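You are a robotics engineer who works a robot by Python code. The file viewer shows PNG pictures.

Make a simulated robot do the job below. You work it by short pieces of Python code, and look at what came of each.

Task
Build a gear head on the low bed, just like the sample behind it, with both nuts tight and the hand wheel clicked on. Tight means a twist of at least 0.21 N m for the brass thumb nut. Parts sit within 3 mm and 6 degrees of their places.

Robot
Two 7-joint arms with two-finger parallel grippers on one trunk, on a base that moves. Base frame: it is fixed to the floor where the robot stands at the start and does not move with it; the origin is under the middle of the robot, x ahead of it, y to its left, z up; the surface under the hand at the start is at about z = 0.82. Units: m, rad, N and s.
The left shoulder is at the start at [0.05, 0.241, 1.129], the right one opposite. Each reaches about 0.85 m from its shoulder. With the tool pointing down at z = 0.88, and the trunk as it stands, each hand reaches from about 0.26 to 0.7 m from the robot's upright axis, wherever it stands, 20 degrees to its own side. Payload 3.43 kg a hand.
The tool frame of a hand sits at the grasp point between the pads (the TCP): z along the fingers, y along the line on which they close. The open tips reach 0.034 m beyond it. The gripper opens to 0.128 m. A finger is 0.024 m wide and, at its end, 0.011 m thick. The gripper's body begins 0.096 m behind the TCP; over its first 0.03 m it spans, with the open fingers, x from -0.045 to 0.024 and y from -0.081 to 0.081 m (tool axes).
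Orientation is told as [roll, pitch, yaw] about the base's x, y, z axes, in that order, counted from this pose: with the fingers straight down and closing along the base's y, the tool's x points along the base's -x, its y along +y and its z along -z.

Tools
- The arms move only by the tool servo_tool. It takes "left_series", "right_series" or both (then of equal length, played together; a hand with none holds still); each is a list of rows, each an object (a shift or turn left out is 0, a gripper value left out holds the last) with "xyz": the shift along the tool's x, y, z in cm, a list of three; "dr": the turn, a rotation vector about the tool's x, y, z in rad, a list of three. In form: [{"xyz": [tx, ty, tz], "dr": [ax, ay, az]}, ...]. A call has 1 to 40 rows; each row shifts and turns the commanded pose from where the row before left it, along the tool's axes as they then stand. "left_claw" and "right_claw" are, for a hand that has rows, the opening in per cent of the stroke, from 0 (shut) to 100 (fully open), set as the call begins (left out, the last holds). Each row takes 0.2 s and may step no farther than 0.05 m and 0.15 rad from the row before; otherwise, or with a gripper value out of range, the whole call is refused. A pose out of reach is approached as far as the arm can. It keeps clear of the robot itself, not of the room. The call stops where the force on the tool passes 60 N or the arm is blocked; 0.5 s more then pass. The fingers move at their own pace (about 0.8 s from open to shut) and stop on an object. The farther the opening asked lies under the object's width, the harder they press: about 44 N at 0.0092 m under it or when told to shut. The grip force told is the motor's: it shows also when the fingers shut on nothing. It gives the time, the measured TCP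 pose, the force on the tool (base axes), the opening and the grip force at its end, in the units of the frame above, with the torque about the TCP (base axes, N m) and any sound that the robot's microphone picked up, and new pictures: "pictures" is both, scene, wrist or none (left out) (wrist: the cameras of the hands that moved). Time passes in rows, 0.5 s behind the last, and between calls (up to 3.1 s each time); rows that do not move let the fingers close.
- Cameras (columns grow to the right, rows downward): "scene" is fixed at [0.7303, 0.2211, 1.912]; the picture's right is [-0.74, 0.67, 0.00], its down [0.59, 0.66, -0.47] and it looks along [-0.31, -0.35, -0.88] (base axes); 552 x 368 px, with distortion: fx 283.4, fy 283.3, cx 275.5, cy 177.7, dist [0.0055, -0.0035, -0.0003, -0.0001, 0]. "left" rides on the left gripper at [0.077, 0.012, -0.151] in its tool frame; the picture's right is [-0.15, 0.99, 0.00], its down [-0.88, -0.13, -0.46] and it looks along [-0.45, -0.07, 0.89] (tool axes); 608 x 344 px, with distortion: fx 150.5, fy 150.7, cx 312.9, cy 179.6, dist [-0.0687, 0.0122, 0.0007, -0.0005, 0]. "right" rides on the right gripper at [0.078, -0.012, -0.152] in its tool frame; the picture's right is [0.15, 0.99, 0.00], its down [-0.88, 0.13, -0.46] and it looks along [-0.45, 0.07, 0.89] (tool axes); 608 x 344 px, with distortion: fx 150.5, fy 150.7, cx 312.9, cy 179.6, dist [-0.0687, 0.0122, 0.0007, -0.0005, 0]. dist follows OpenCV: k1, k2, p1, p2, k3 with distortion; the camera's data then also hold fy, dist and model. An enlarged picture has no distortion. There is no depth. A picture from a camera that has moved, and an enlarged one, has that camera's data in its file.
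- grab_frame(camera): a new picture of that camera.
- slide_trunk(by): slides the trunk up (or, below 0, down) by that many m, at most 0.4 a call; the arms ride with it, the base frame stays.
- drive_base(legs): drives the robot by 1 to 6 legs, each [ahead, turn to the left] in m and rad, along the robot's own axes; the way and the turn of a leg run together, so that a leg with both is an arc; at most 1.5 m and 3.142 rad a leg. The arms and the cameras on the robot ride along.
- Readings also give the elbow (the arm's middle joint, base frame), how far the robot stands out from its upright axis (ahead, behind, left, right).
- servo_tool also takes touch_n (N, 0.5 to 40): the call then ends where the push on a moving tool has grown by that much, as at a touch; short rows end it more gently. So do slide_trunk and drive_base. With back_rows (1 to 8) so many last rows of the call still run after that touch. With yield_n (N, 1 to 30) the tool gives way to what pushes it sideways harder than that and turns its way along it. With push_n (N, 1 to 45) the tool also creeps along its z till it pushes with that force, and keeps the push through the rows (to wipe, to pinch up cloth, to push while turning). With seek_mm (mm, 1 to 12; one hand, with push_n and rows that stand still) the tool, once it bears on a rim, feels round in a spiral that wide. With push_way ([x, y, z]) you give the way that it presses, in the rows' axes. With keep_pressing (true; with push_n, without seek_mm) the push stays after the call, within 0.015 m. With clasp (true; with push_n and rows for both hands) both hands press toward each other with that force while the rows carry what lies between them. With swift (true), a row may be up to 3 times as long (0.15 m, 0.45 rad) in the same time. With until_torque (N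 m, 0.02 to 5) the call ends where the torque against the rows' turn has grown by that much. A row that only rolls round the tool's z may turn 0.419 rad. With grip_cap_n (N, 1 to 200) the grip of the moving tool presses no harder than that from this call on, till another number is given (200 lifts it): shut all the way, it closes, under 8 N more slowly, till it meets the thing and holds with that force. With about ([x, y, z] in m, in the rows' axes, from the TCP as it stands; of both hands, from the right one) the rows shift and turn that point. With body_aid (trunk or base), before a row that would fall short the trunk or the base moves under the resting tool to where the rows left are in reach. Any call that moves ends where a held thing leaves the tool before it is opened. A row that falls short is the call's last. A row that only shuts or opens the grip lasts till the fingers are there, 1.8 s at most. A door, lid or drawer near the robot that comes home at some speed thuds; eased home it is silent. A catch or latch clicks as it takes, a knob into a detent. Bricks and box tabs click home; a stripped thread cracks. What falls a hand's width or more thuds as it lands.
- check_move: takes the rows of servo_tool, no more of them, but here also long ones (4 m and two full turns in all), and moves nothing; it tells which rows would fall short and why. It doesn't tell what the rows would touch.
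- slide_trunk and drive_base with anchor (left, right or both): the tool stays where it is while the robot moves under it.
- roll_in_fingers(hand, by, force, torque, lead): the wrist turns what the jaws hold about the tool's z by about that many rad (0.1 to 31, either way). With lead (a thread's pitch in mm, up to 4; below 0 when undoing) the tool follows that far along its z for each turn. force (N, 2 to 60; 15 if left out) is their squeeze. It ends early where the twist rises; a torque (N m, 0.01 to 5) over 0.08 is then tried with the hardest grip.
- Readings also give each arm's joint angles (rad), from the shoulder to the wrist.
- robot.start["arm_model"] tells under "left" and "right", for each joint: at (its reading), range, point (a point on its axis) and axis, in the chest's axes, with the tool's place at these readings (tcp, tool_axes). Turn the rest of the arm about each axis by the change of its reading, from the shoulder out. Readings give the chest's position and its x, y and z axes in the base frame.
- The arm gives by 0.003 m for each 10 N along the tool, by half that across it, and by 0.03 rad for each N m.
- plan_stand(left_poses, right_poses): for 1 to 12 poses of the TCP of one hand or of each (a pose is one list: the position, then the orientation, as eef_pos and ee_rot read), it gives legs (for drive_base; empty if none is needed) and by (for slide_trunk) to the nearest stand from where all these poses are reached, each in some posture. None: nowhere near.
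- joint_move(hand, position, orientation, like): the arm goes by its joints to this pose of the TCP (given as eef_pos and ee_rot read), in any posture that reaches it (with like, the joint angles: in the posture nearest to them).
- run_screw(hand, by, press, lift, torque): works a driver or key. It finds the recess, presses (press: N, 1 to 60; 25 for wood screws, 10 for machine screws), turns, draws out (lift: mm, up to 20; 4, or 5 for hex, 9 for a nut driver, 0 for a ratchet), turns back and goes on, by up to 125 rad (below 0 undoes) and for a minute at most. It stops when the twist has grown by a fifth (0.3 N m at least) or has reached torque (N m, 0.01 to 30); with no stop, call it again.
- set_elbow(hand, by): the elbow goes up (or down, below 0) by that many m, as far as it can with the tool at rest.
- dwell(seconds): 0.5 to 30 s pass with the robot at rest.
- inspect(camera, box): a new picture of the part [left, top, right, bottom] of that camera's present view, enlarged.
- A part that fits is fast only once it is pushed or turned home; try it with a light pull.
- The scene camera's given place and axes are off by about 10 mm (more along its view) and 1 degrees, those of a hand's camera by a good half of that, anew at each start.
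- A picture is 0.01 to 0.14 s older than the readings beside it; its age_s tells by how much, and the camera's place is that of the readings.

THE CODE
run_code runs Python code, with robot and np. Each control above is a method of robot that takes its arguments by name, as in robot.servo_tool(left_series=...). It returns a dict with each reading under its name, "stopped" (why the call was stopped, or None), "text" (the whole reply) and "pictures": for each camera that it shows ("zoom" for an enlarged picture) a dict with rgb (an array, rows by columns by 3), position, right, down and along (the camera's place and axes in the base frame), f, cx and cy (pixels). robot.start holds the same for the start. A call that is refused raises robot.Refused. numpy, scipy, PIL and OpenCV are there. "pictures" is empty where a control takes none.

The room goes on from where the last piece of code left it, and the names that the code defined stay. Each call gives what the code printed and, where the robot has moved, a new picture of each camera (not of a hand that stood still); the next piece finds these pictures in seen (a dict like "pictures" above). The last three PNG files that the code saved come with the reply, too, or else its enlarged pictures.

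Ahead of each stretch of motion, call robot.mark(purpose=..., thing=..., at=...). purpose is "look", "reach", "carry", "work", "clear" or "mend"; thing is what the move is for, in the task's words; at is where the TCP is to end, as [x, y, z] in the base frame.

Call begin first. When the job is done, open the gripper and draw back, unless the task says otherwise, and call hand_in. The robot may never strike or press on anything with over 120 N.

Request:
begin()

```text
The code runs in /workdir/runs/start0.
time_s: 0.0
left_eef_pos: [0.3694, 0.0491, 1.1812]
left_ee_rot: [0.0, 0.0, 0.001]
left_ft_force: [-0.3, -0.5, -0.8]
left_ft_torque: [0.0, -0.01, 0.01]
left_gripper_width: 0.1277
left_grasp_force: 0.1
left_joint angles: [2.073, 0.286, -1.258, 1.513, 2.077, -2.011, 1.421]
left_elbow: [0.31, 0.3105, 1.2791]
right_eef_pos: [0.2984, -0.3234, 1.1318]
right_ee_rot: [0.001, 0.0, 0.0]
right_ft_force: [0.2, -0.7, 0.3]
right_ft_torque: [0.01, 0.0, 0.0]
right_gripper_width: 0.1279
right_grasp_force: 0.2
right_joint angles: [-0.014, 2.098, 0.597, 2.037, -0.827, 1.77, -2.428]
right_elbow: [0.0679, -0.5047, 1.2934]
trunk travel left (down, up): [-0.3, 0.101]
robot x, y, heading: [0.0022, 0.0004, 0.002]
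stands out: [0.415, 0.28, 0.377, 0.577]
chest position: [0.0006, 0.0002, 1.1286]
chest axes: [[1.0, 0.0, 0.0], [0.0, 1.0, 0.0], [0.0, 0.0, 1.0]]
at 0 s; pictures: scene, right, left
```

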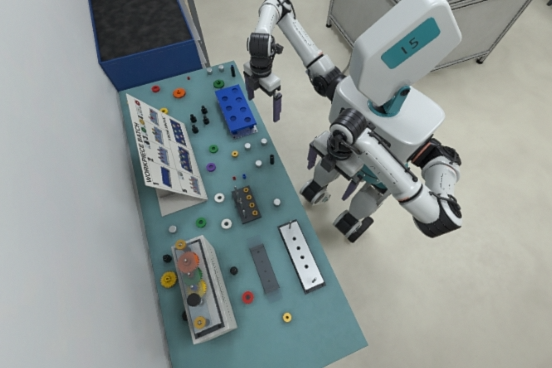

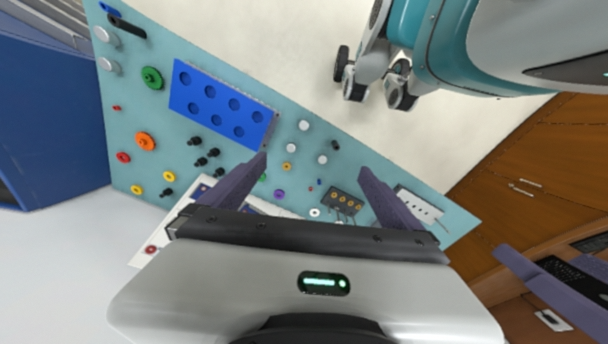

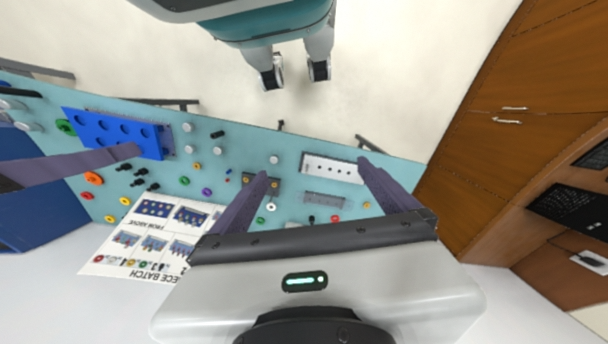

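```python
from PIL import Image
import cv2
print({k:v for k,v in robot.start.items() if k not in('pictures',)})
def save(p,name,scale=1):
    im=Image.fromarray(p['rgb'] if isinstance(p,dict) else p)
    if scale!=1: im=im.resize((int(im.width*scale),int(im.height*scale)),Image.LANCZOS)
    im.save(name)
z1=robot.inspect(camera='scene',box=[150,220,250,350])['pictures']['zoom']
z2=robot.inspect(camera='scene',box=[225,205,335,335])['pictures']['zoom']
z3=robot.inspect(camera='scene',box=[160,135,290,245])['pictures']['zoom']
print({k:(v if k!='rgb' else v.shape) for k,v in z1.items()})
save(z1,'a.png');save(z2,'b.png');save(z3,'c.png')
```

```text
{'stopped': None, 'text': 'time_s: 0.0\nleft_eef_pos: [0.3694, 0.0491, 1.1812]\nleft_ee_rot: [0.0, 0.0, 0.001]\nleft_ft_force: [-0.3, -0.5, -0.8]\nleft_ft_torque: [0.0, -0.01, 0.01]\nleft_gripper_width: 0.1277\nleft_grasp_force: 0.1\nleft_joint angles: [2.073, 0.286, -1.258, 1.513, 2.077, -2.011, 1.421]\nleft_elbow: [0.31, 0.3105, 1.2791]\nright_eef_pos: [0.2984, -0.3234, 1.1318]\nright_ee_rot: [0.001, 0.0, 0.0]\nright_ft_force: [0.2, -0.7, 0.3]\nright_ft_torque: [0.01, 0.0, 0.0]\nright_gripper_width: 0.1279\nright_grasp_force: 0.2\nright_joint angles: [-0.014, 2.098, 0.597, 2.037, -0.827, 1.77, -2.428]\nright_elbow: [0.0679, -0.5047, 1.2934]\ntrunk travel left (down, up): [-0.3, 0.101]\nrobot x, y, heading: [0.0022, 0.0004, 0.002]\nstands out: [0.415, 0.28, 0.377, 0.577]\nchest position: [0.0006, 0.0002, 1.1286]\nchest axes: [[1.0, 0.0, 0.0], [0.0, 1.0, 0.0], [0.0, 0.0, 1.0]]', 'time_s': 0.0, 'left_eef_pos': [0.3694, 0.0491, 1.1812], 'left_ee_rot': [0.0, 0.0, 0.001], 'left_ft_force': [-0.3, -0.5, -0.8], 'left_ft_torque': [0.0, -0.01, 0.01], 'left_gripper_width': 0.1277, 'left_grasp_force': 0.1, 'left_joint angles': [2.073, 0.286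, -1.258, 1.513, 2.077, -2.011, 1.421], 'left_elbow': [0.31, 0.3105, 1.2791], 'right_eef_pos': [0.2984, -0.3234, 1.1318], 'right_ee_rot': [0.001, 0.0, 0.0], 'right_ft_force': [0.2, -0.7, 0.3], 'right_ft_torque': [0.01, 0.0, 0.0], 'right_gripper_width': 0.1279, 'right_grasp_force': 0.2, 'right_joint angles': [-0.014, 2.098, 0.597, 2.037, -0.827, 1.77, -2.428], 'right_elbow': [0.0679, -0.5047, 1.2934], 'trunk travel left (down, up)': [-0.3, 0.101], 'robot x, y, heading': [0.0022, 0.0004, 0.002], 'stands out': [0.415, 0.28, 0.377, 0.577], 'chest position': [0.0006, 0.0002, 1.1286], 'chest axes': [[1.0, 0.0, 0.0], [0.0, 1.0, 0.0], [0.0, 0.0, 1.0]], 'arm_model': {'left': {'at': [2.0738, 0.28693, -1.25768, 1.51303, 2.07694, -2.0101, 1.42122], 'range': [[-1.15192, 2.96706], [-0.40143, 2.56563], [-2.56563, 2.56563], [0.03491, 2.51327], [-2.86234, 2.86234], [-2.00713, 2.00713], [-3.00197, 3.00197]], 'point': [[0.05, 0.1767, 0.0], [0.05, 0.2411, 0.0], [0.1281, 0.2675, 0.043], [0.3122, 0.3106, 0.1513], [0.3419, 0.2314, 0.201], [0.3696, 0.0489, 0.2878], [0.3696, 0.0489, 0.2328]], 'axis': [[0.0, -1.0, 0.0], [-0.4821, 0.0, 0.8761], [-0.8403, -0.283, -0.4624], [0.535, -0.2954, -0.7915], [-0.1357, 0.8946, -0.4257], [-0.9887, -0.1499, 0.0001], [0.0, 0.0005, 1.0]], 'slides': [False, False, False, False, False, False, False], 'tcp': [0.3696, 0.0488, 0.0518], 'tool_axes': [[-1.0, -0.0009, 0.0], [-0.0009, 1.0, -0.0005], [0.0, -0.0005, -1.0]]}, 'right': {'at': [-0.01396, 2.09858, 0.5976, 2.03715, -0.82798, 1.76924, -2.42705], 'range': [[-1.15192, 2.96706], [-0.40143, 2.56563], [-2.56563, 2.56563], [0.03491, 2.51327], [-2.86234, 2.86234], [-2.00713, 2.00713], [-3.00197, 3.00197]], 'point': [[0.05, -0.1768, 0.0], [0.05, -0.2412, 0.0], [0.0507, -0.3215, 0.0468], [0.0688, -0.5033, 0.1656], [0.1476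, -0.4546, 0.1978], [0.2988, -0.3237, 0.2381], [0.2988, -0.3237, 0.1831]], 'axis': [[0.0, -1.0, 0.0], [-0.9999, 0.0, 0.0139], [0.007, -0.8639, 0.5035], [-0.5527, 0.4163, 0.7219], [0.7412, 0.6416, 0.1975], [-0.6544, 0.7561, -0.0002], [0.0004, 0.0001, -1.0]], 'slides': [False, False, False, False, False, False, False], 'tcp': [0.2989, -0.3237, 0.0021], 'tool_axes': [[-1.0, 0.0011, -0.0004], [0.0011, 1.0, 0.0001], [0.0004, 0.0001, -1.0]]}}}
{'position': array([0.7303, 0.2211, 1.912 ]), 'right': array([-0.7446,  0.6675,  0.    ]), 'down': array([ 0.5906,  0.6588, -0.466 ]), 'along': array([-0.311 , -0.347 , -0.8848]), 'f': 812.1, 'cx': 492.0, 'cy': -121.3, 'age_s': 0.093, 'rgb': (372, 552, 3)}
at 0 s; pictures: a.png, b.png, c.png
```

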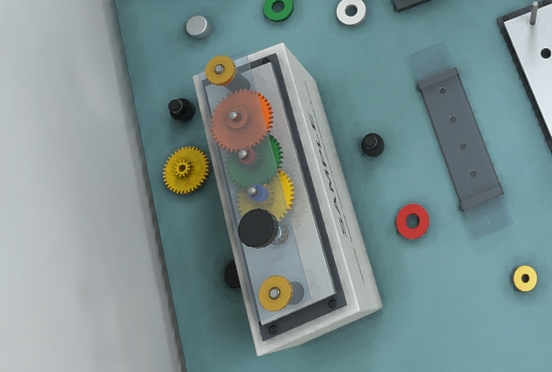

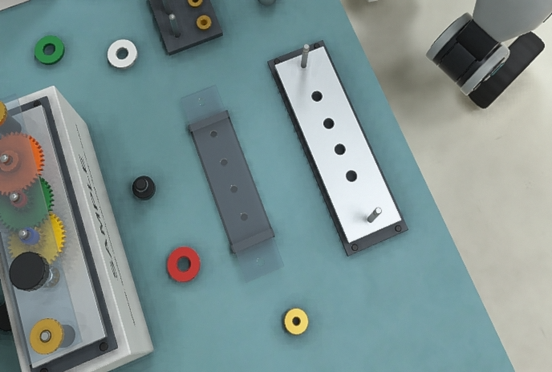

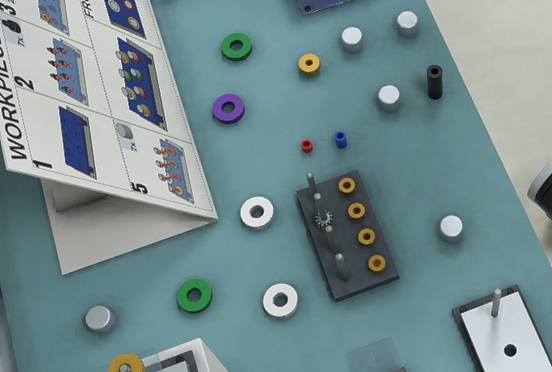

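```python
def zoom(cam,box,name=None,scale=1):
    z=robot.inspect(camera=cam,box=[int(b) for b in box])['pictures']['zoom']
    if name: save(z,name,scale)
    return z
zs1=zoom('scene',[160,232,232,292],'a.png',2)
zs2=zoom('scene',[165,280,245,345],'b.png',2)
zs3=zoom('scene',[120,80,230,220],'c.png',2)
```

```text
at 0 s; pictures: a.png, b.png, c.png
```

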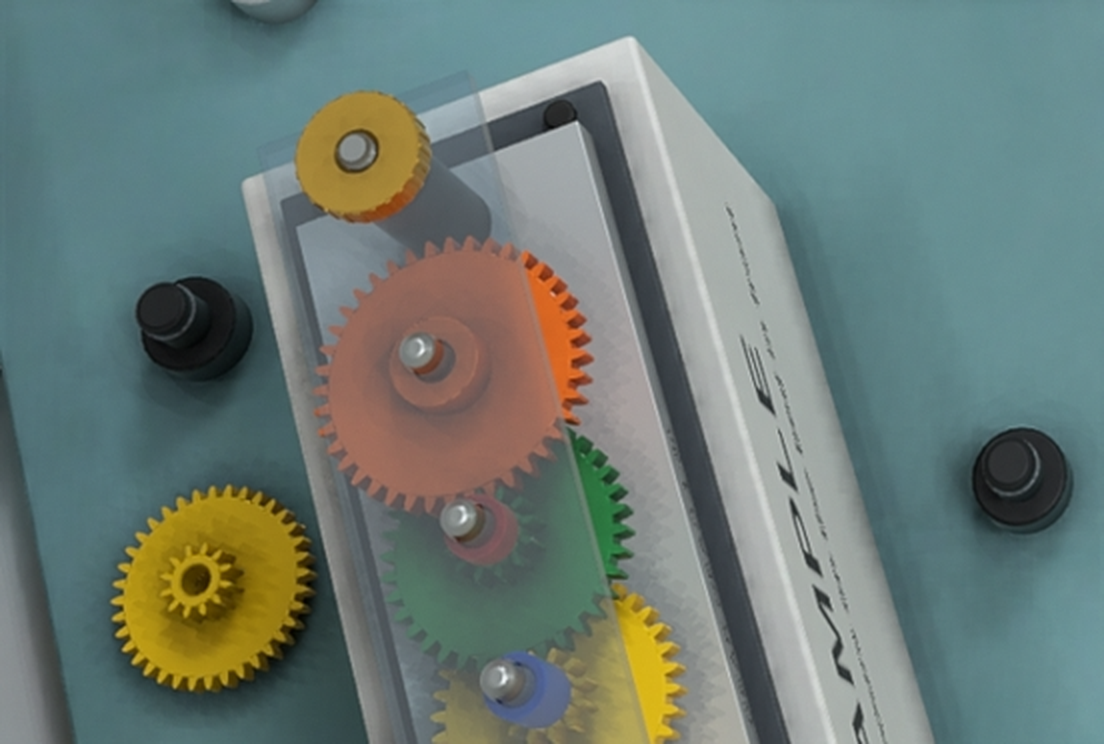

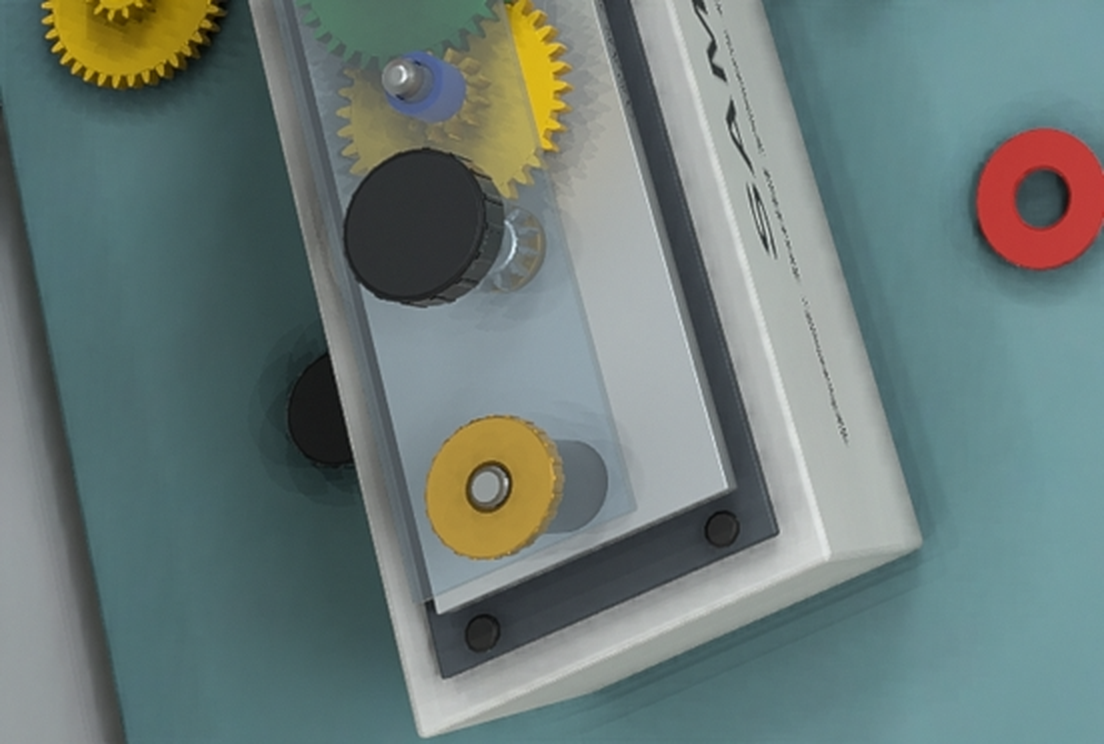

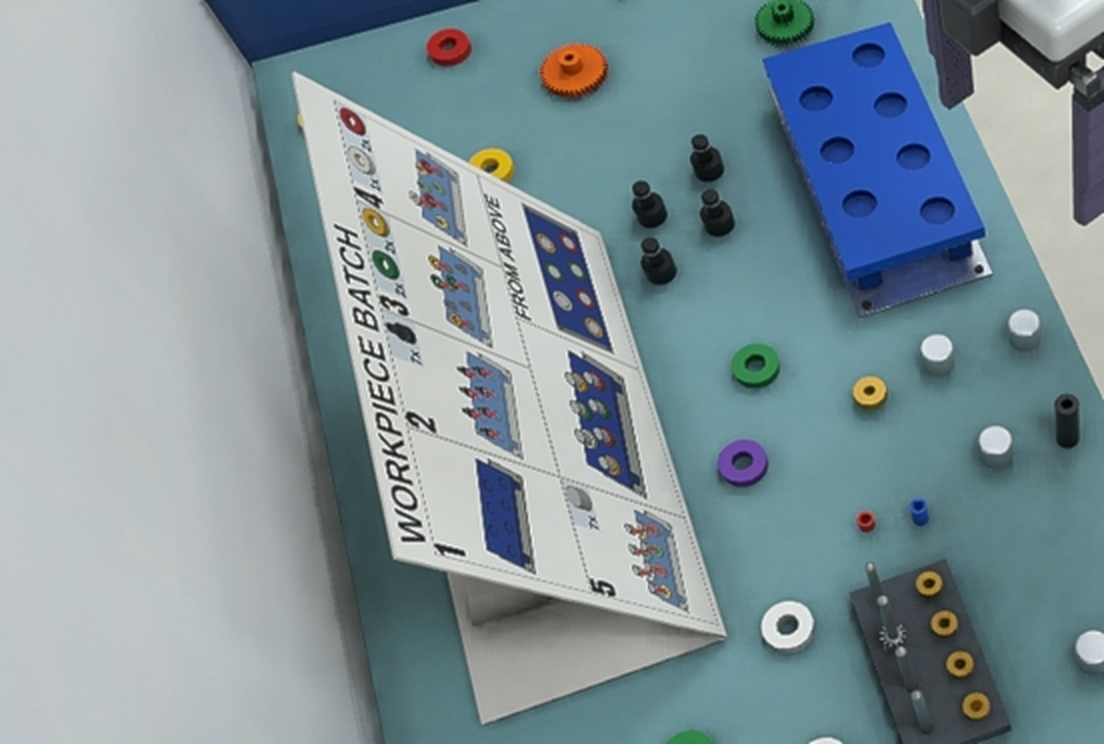

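```python
zs4=zoom('scene',[140,55,260,135],'a.png',2)
zs5=zoom('scene',[215,165,285,230],'b.png',2)
zs6=zoom('scene',[185,100,290,190],'c.png',2)
```

```text
at 0 s; pictures: a.png, b.png, c.png
```

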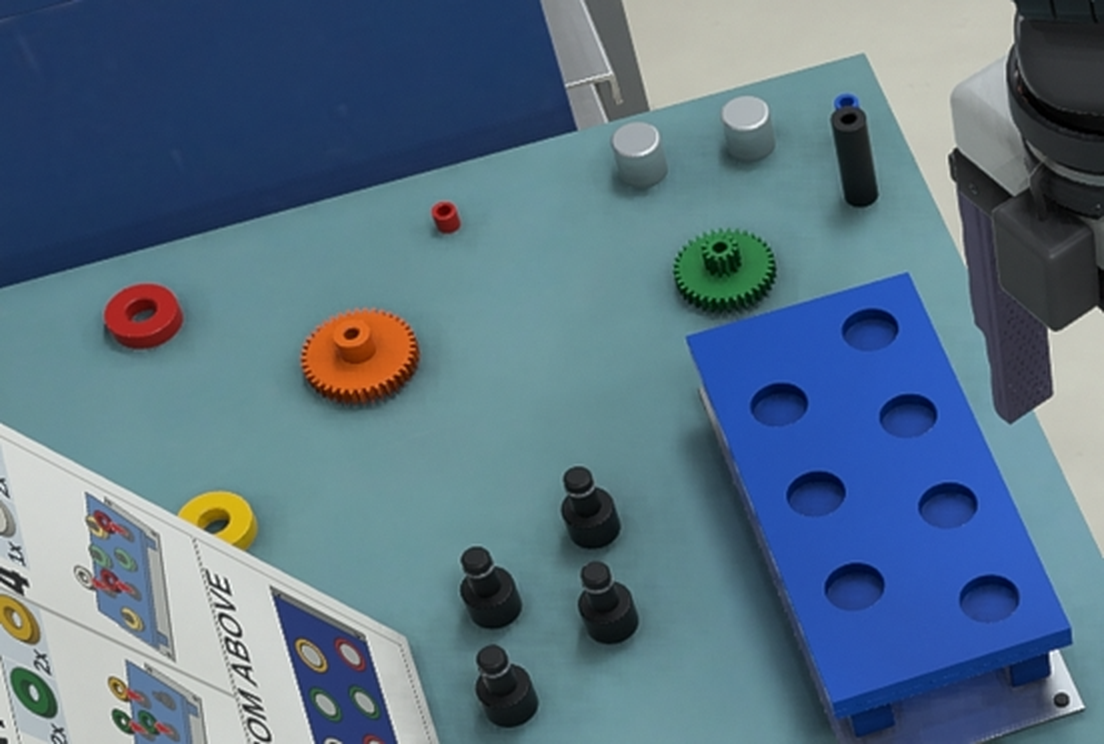

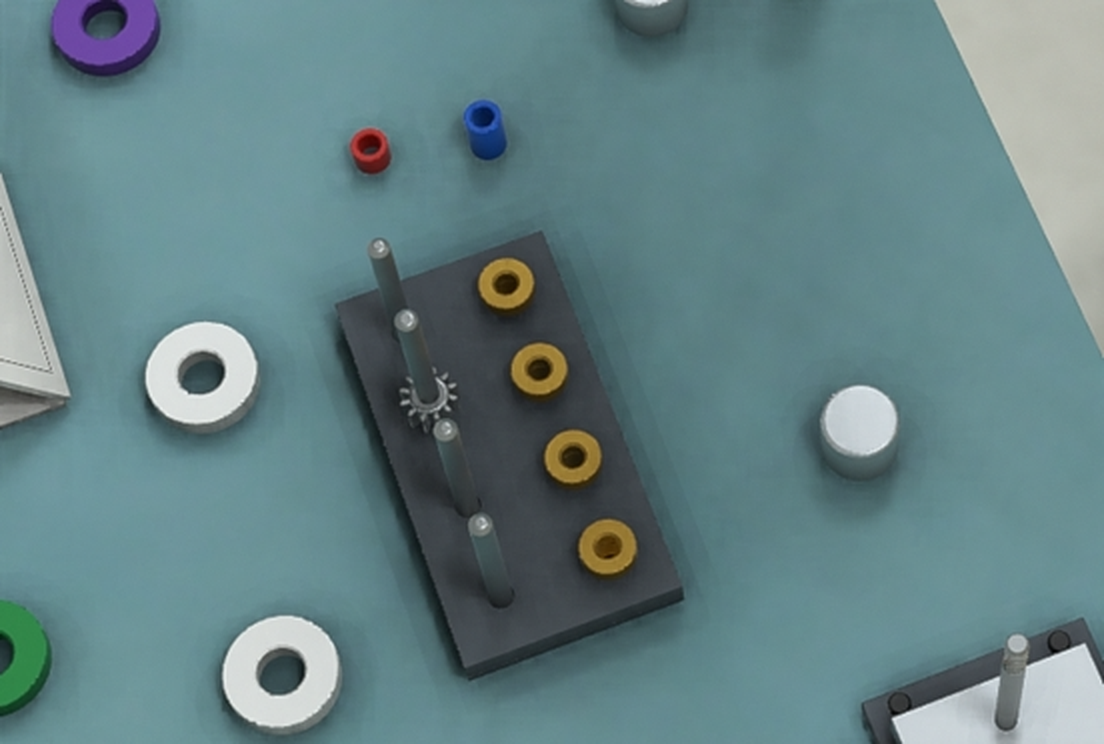

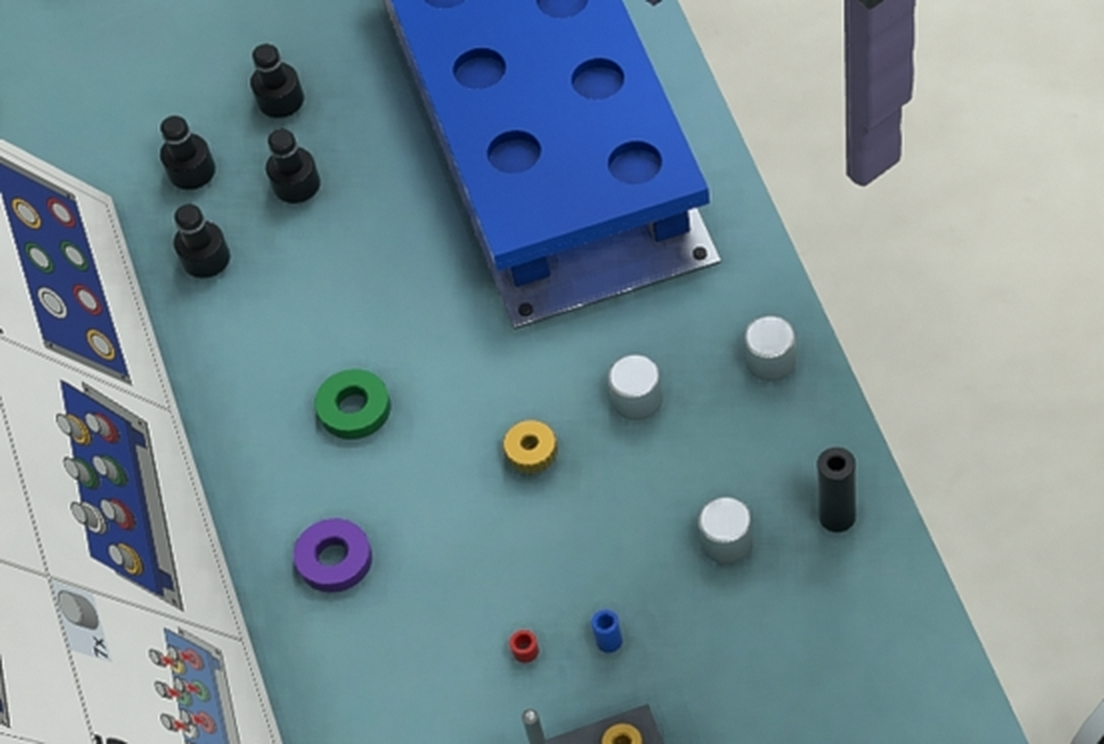

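```python
from scipy.spatial.transform import Rotation as Rot
np.set_printoptions(precision=4,suppress=True,linewidth=160)
S0=robot.start['pictures']
print({k:{a:(b if a!='rgb' else b.shape) for a,b in v.items()} for k,v in S0.items()})
def ray(p,u,v):
    if 'dist' in p and p['dist'] is not None:
        K=np.array([[p['f'],0,p['cx']],[0,p.get('fy',p['f']),p['cy']],[0,0,1.]])
        x,y=cv2.undistortPointsIter(np.array([[[u,v]]],float),K,np.array(p['dist'],float),None,None,(3,100,1e-9))[0,0]
    else:
        x=(u-p['cx'])/p['f'];y=(v-p['cy'])/p['f']
    d=np.array(p['right'])*x+np.array(p['down'])*y+np.array(p['along'])
    return np.array(p['position'],float),d/np.linalg.norm(d)
def onz(p,u,v,z):
    o,d=ray(p,u,v);return o+d*(z-o[2])/d[2]
sc=S0['scene']
for n,(u,v,z) in dict(bedstud1=(292,223,.87),bedstud2=(311,282,.83),bed_c=(302,257,.835),cover=(264,268,.83),nutA=(287,317,.83),nutB=(235,154,.83),tubeA=(272,160,.84),tubeB=(233,71,.84),block=(246,204,.84),red1=(234,178,.825),blue1=(244,176,.83),red2=(189,78,.825),green=(220,83,.83),orange=(179,93,.83),yellow=(168,279,.83),wheel=(185,316,.84),sample=(196,287,.92),tabc1=(234,61,.82),tabc2=(368,346,.82),tabc3=(118,91,.82),tabback=(170,365,.82)).items():
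    print(n,onz(sc,u,v,z))
```

```text
{'scene': {'position': array([0.7303, 0.2211, 1.912 ]), 'right': array([-0.7446,  0.6675,  0.    ]), 'down': array([ 0.5906,  0.6588, -0.466 ]), 'along': array([-0.311 , -0.347 , -0.8848]), 'f': 283.4, 'cx': 275.5, 'cy': 177.7, 'fy': 283.3, 'dist': array([ 0.0055, -0.0035, -0.0003, -0.0001,  0.    ]), 'model': 'radial', 'age_s': 0.093, 'rgb': (368, 552, 3)}, 'right': {'position': array([ 0.2208, -0.3365,  1.2833]), 'right': array([-0.1467,  0.9892,  0.0011]), 'down': array([0.8802, 0.1301, 0.4565]), 'along': array([ 0.4514,  0.0679, -0.8897]), 'f': 150.5, 'cx': 312.9, 'cy': 179.6, 'fy': 150.7, 'dist': array([-0.0687,  0.0122,  0.0007, -0.0005,  0.    ]), 'model': 'radial', 'age_s': 0.088, 'rgb': (344, 608, 3)}, 'left': {'position': array([0.2913, 0.0609, 1.3322]), 'right': array([ 0.1463,  0.9893, -0.0017]), 'down': array([ 0.8807, -0.1295,  0.4558]), 'along': array([ 0.4506, -0.0681, -0.8901]), 'f': 150.5, 'cx': 312.9, 'cy': 179.6, 'fy': 150.7, 'dist': array([-0.0687,  0.0122,  0.0007, -0.0005,  0.    ]), 'model': 'radial', 'age_s': 0.072, 'rgb': (344, 608, 3)}}
bedstud1 [0.448  0.0008 0.87  ]
bedstud2 [0.5389 0.1996 0.83  ]
bed_c [0.5019 0.1148 0.835 ]
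cover [0.6333 0.0492 0.83  ]
nutA [0.6808 0.2248 0.83  ]
nutB [ 0.4054 -0.4153  0.83  ]
tubeA [ 0.306  -0.2755  0.84  ]
tubeB [ 0.0932 -0.8287  0.84  ]
block [ 0.5239 -0.1893  0.84  ]
red1 [ 0.4831 -0.3241  0.825 ]
blue1 [ 0.446  -0.3004  0.83  ]
red2 [ 0.2907 -0.9577  0.825 ]
green [ 0.1924 -0.8139  0.83  ]
orange [ 0.3906 -0.8972  0.83  ]
yellow [ 0.9177 -0.1541  0.83  ]
wheel [ 0.9371 -0.0089  0.84  ]
sample [ 0.8471 -0.0399  0.92  ]
tabc1 [ 0.0291 -0.9064  0.82  ]
tabc2 [0.5392 0.467  0.82  ]
tabc3 [ 0.6151 -1.1295  0.82  ]
tabback [1.0559 0.0745 0.82  ]
at 0 s; pictures: none, as the robot has not moved
```

```python
zl1=zoom('left',[285,140,385,215],'a.png',2)
zl2=zoom('left',[200,150,300,230],'b.png',2)
zr1=zoom('right',[80,0,200,110],'c.png',2)
print({k:(v if k!='rgb' else v.shape) for k,v in zl1.items()})
```

```text
{'position': array([0.2913, 0.0609, 1.3322]), 'right': array([ 0.1463,  0.9893, -0.0017]), 'down': array([ 0.8807, -0.1295,  0.4558]), 'along': array([ 0.4506, -0.0681, -0.8901]), 'f': 680.0, 'cx': 200.9, 'cy': 182.6, 'age_s': 0.072, 'rgb': (346, 608, 3)}
at 0 s; pictures: a.png, b.png, c.png
```

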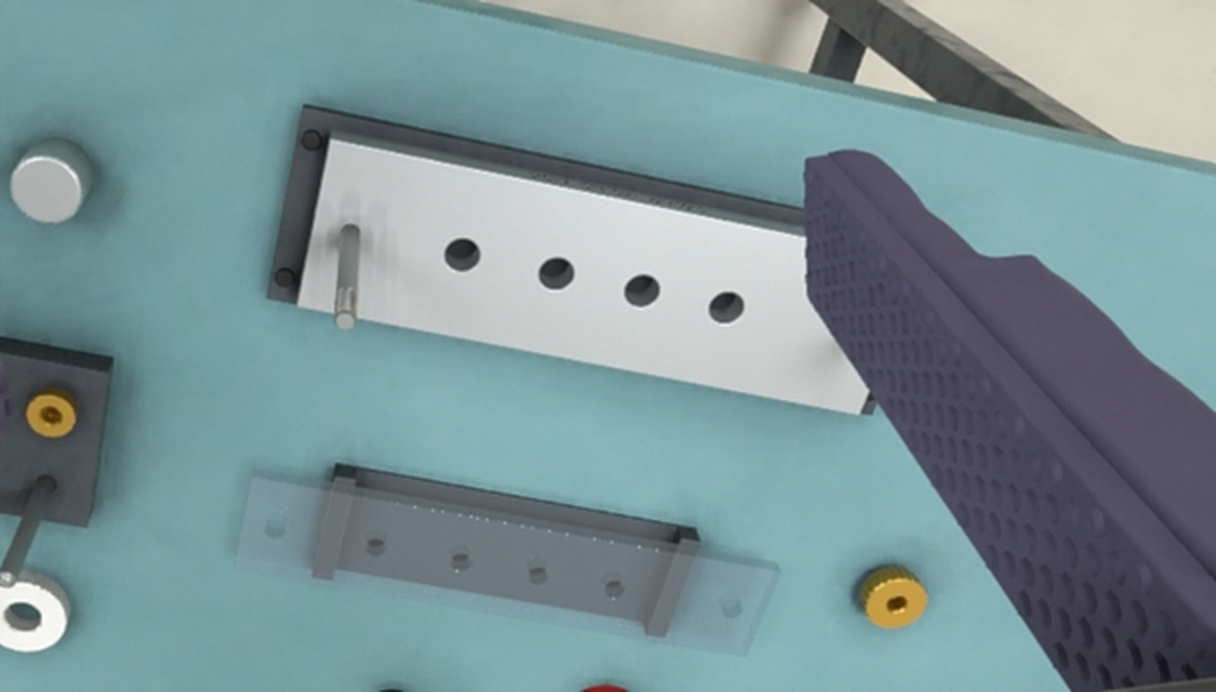

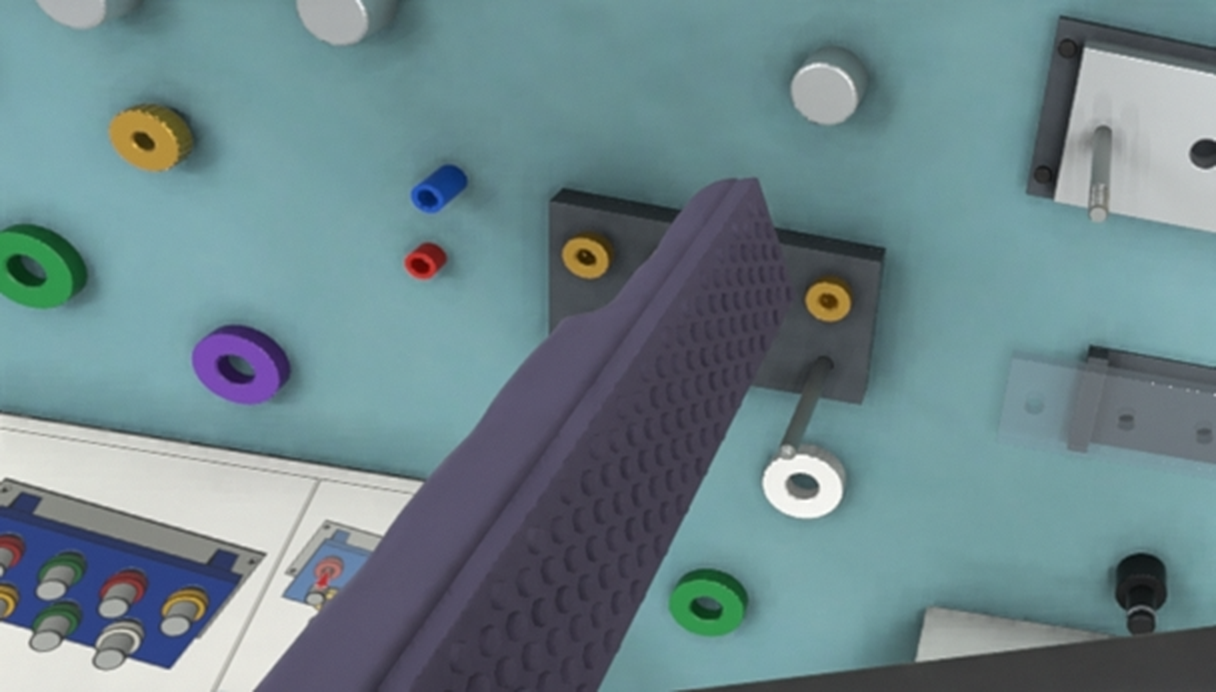

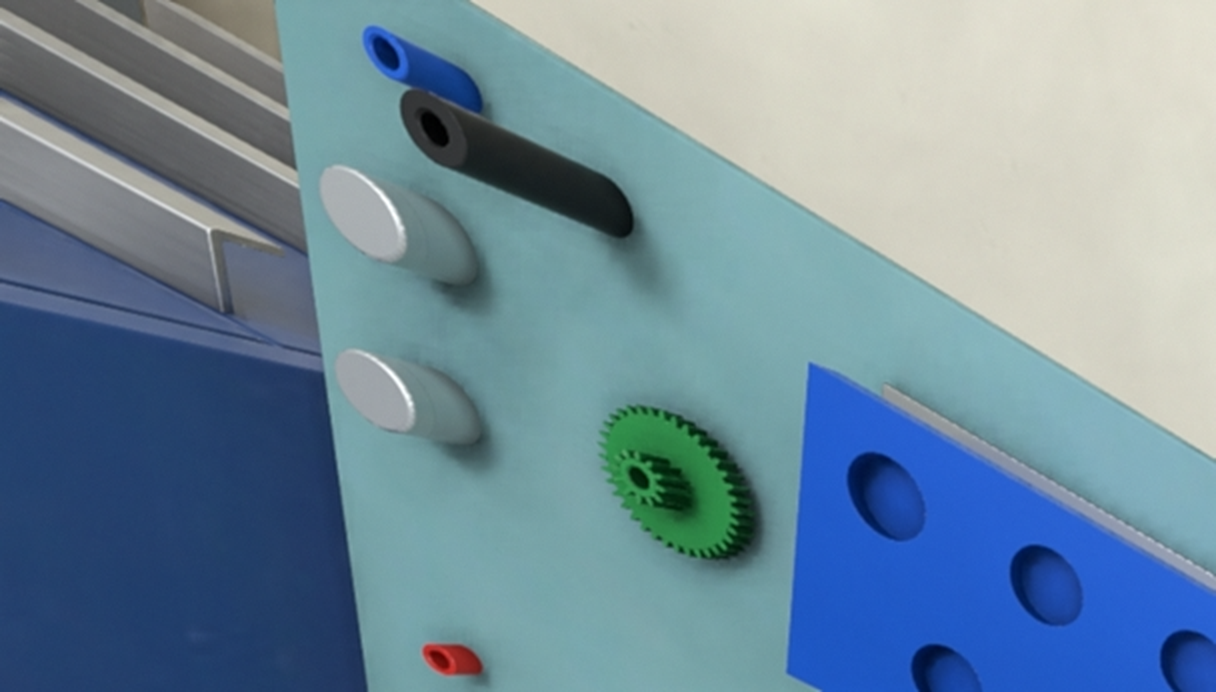

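```python
import pickle,os
def Rcam(p): return np.array([p['right'],p['down'],p['along']],float)
def proj(p,P):
    P=np.atleast_2d(np.array(P,float))
    c=(P-np.array(p['position']))@Rcam(p).T
    x=c[:,0]/c[:,2];y=c[:,1]/c[:,2]
    if p.get('dist') is not None:
        k1,k2,p1,p2,k3=p['dist'];r2=x*x+y*y;s=1+k1*r2+k2*r2*r2+k3*r2**3
        x,y=x*s+2*p1*x*y+p2*(r2+2*x*x),y*s+p1*(r2+2*y*y)+2*p2*x*y
    uv=np.c_[p['f']*x+p['cx'],p.get('fy',p['f'])*y+p['cy']]
    return uv[0] if len(uv)==1 else uv
from PIL import ImageDraw
def gridded(rgb,scale=2,step=50,off=(0,0)):
    im=Image.fromarray(rgb).resize((rgb.shape[1]*scale,rgb.shape[0]*scale),Image.BICUBIC)
    d=ImageDraw.Draw(im)
    for x in range(0,rgb.shape[1],step):
        d.line([((x+.5)*scale,0),((x+.5)*scale,8)],fill=(255,0,0));d.text(((x+.5)*scale+2,8),str(x+off[0]),fill=(255,0,0))
    for y in range(0,rgb.shape[0],step):
        d.line([(0,(y+.5)*scale),(8,(y+.5)*scale)],fill=(255,0,0));d.text((10,(y+.5)*scale-5),str(y+off[1]),fill=(255,0,0))
    return im
Z={}
def zs(name,cam,cx,cy,fn=None,k=6):
    W,H=(552,368) if cam=='scene' else (608,344)
    w=W/k/2;h=H/k/2
    box=[max(0,cx-w),max(0,cy-h),min(W,cx+w),min(H,cy+h)]
    z=robot.inspect(camera=cam,box=[int(round(b)) for b in box])['pictures']['zoom']
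    z['cam']=cam;Z[name]=z
    if fn: save(z,fn,2)
    return z
z=zs('s_bed1','scene',290,240,'a.png');print(z['f'],z['cx'],z['cy'],z['rgb'].shape)
z=zs('s_bed2','scene',290,295,'b.png')
z=zs('s_smp','scene',195,280,'c.png')
```

```text
1700.6 188.7 -187.8 (372, 552, 3)
at 0 s; pictures: a.png, b.png, c.png
```

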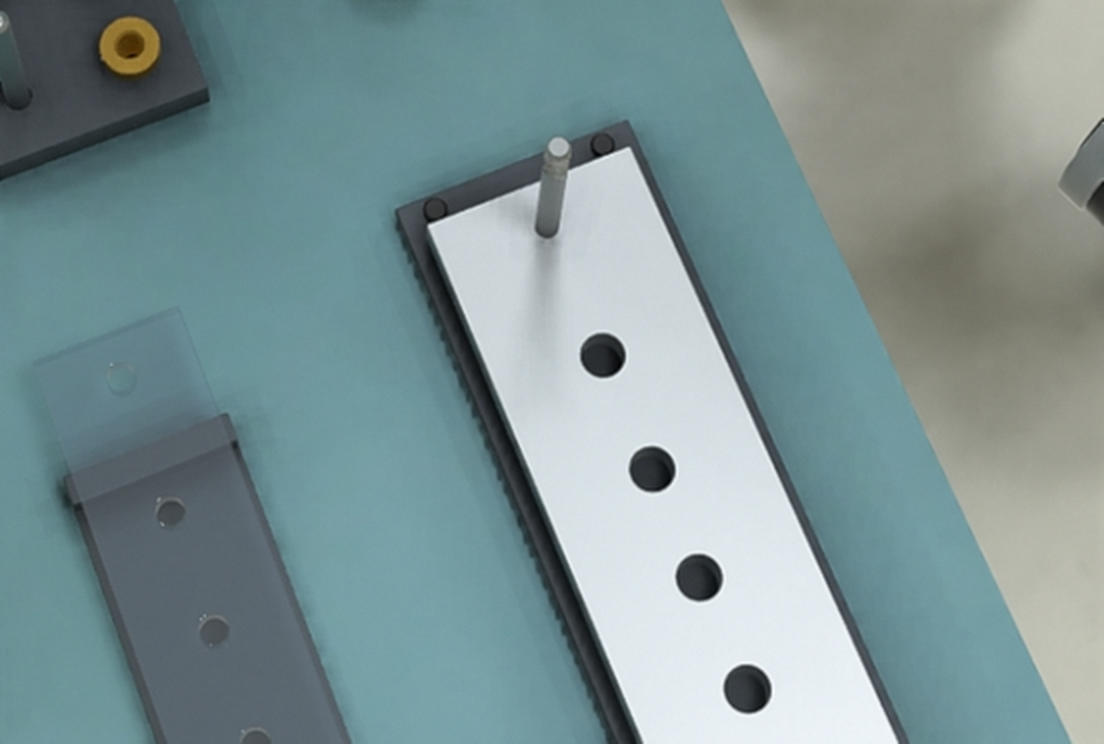

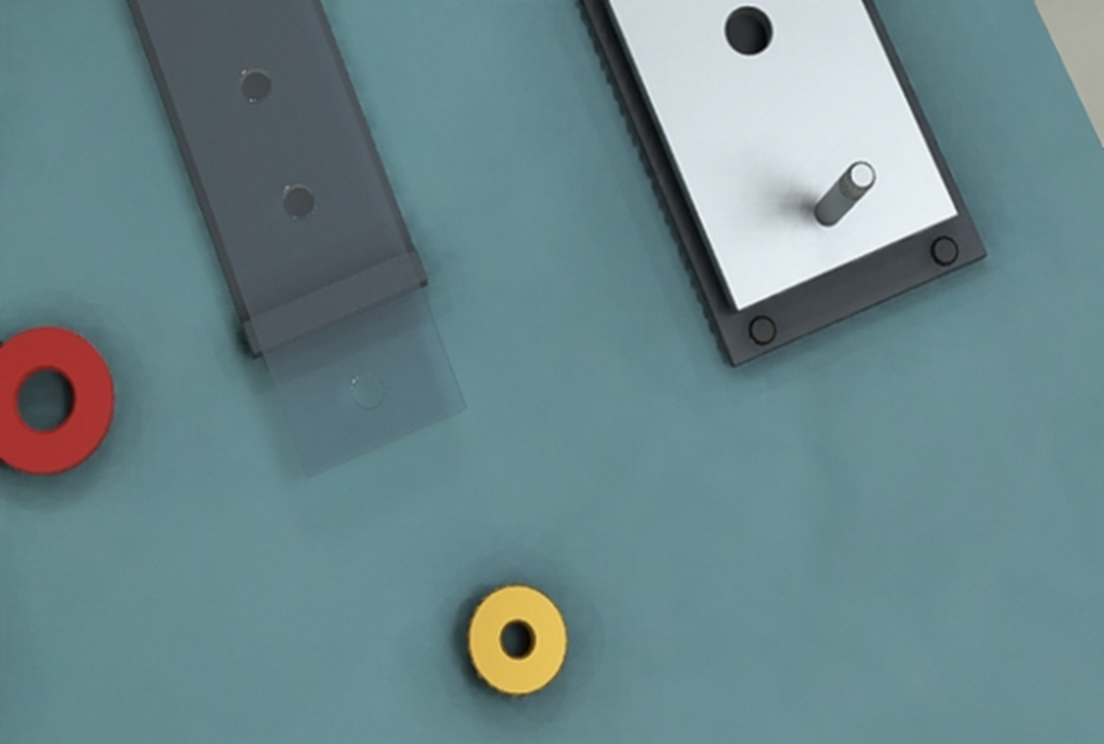

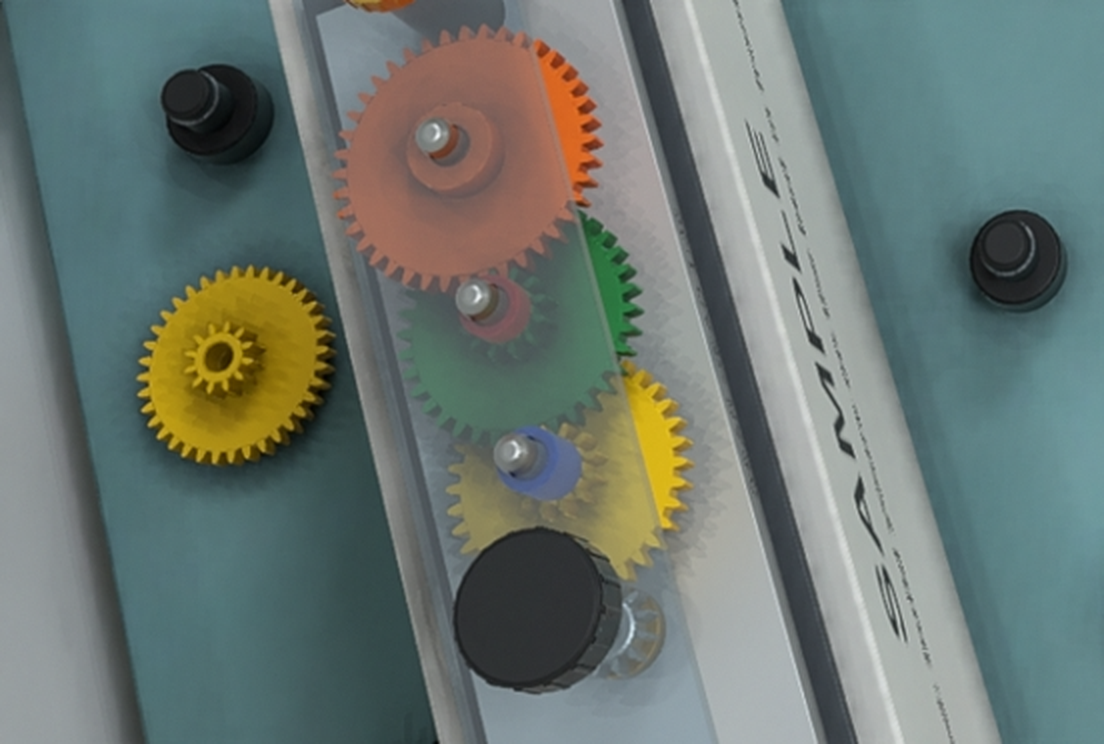

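```python
z=zs('l_bed','left',325,180,'a.png');print(z['f'],z['cx'],z['cy'],z['rgb'].shape)
z=zs('r_blk','right',335,195,'b.png');print(z['f'],z['cx'],z['cy'],z['rgb'].shape)
z=zs('r_bed','right',420,208,'c.png');print(z['f'],z['cx'],z['cy'],z['rgb'].shape)
```

```text
884.9 230.9 170.5 (346, 608, 3)
880.2 170.6 80.8 (346, 608, 3)
800.5 -301.6 10.5 (346, 608, 3)
at 0 s; pictures: a.png, b.png, c.png
```

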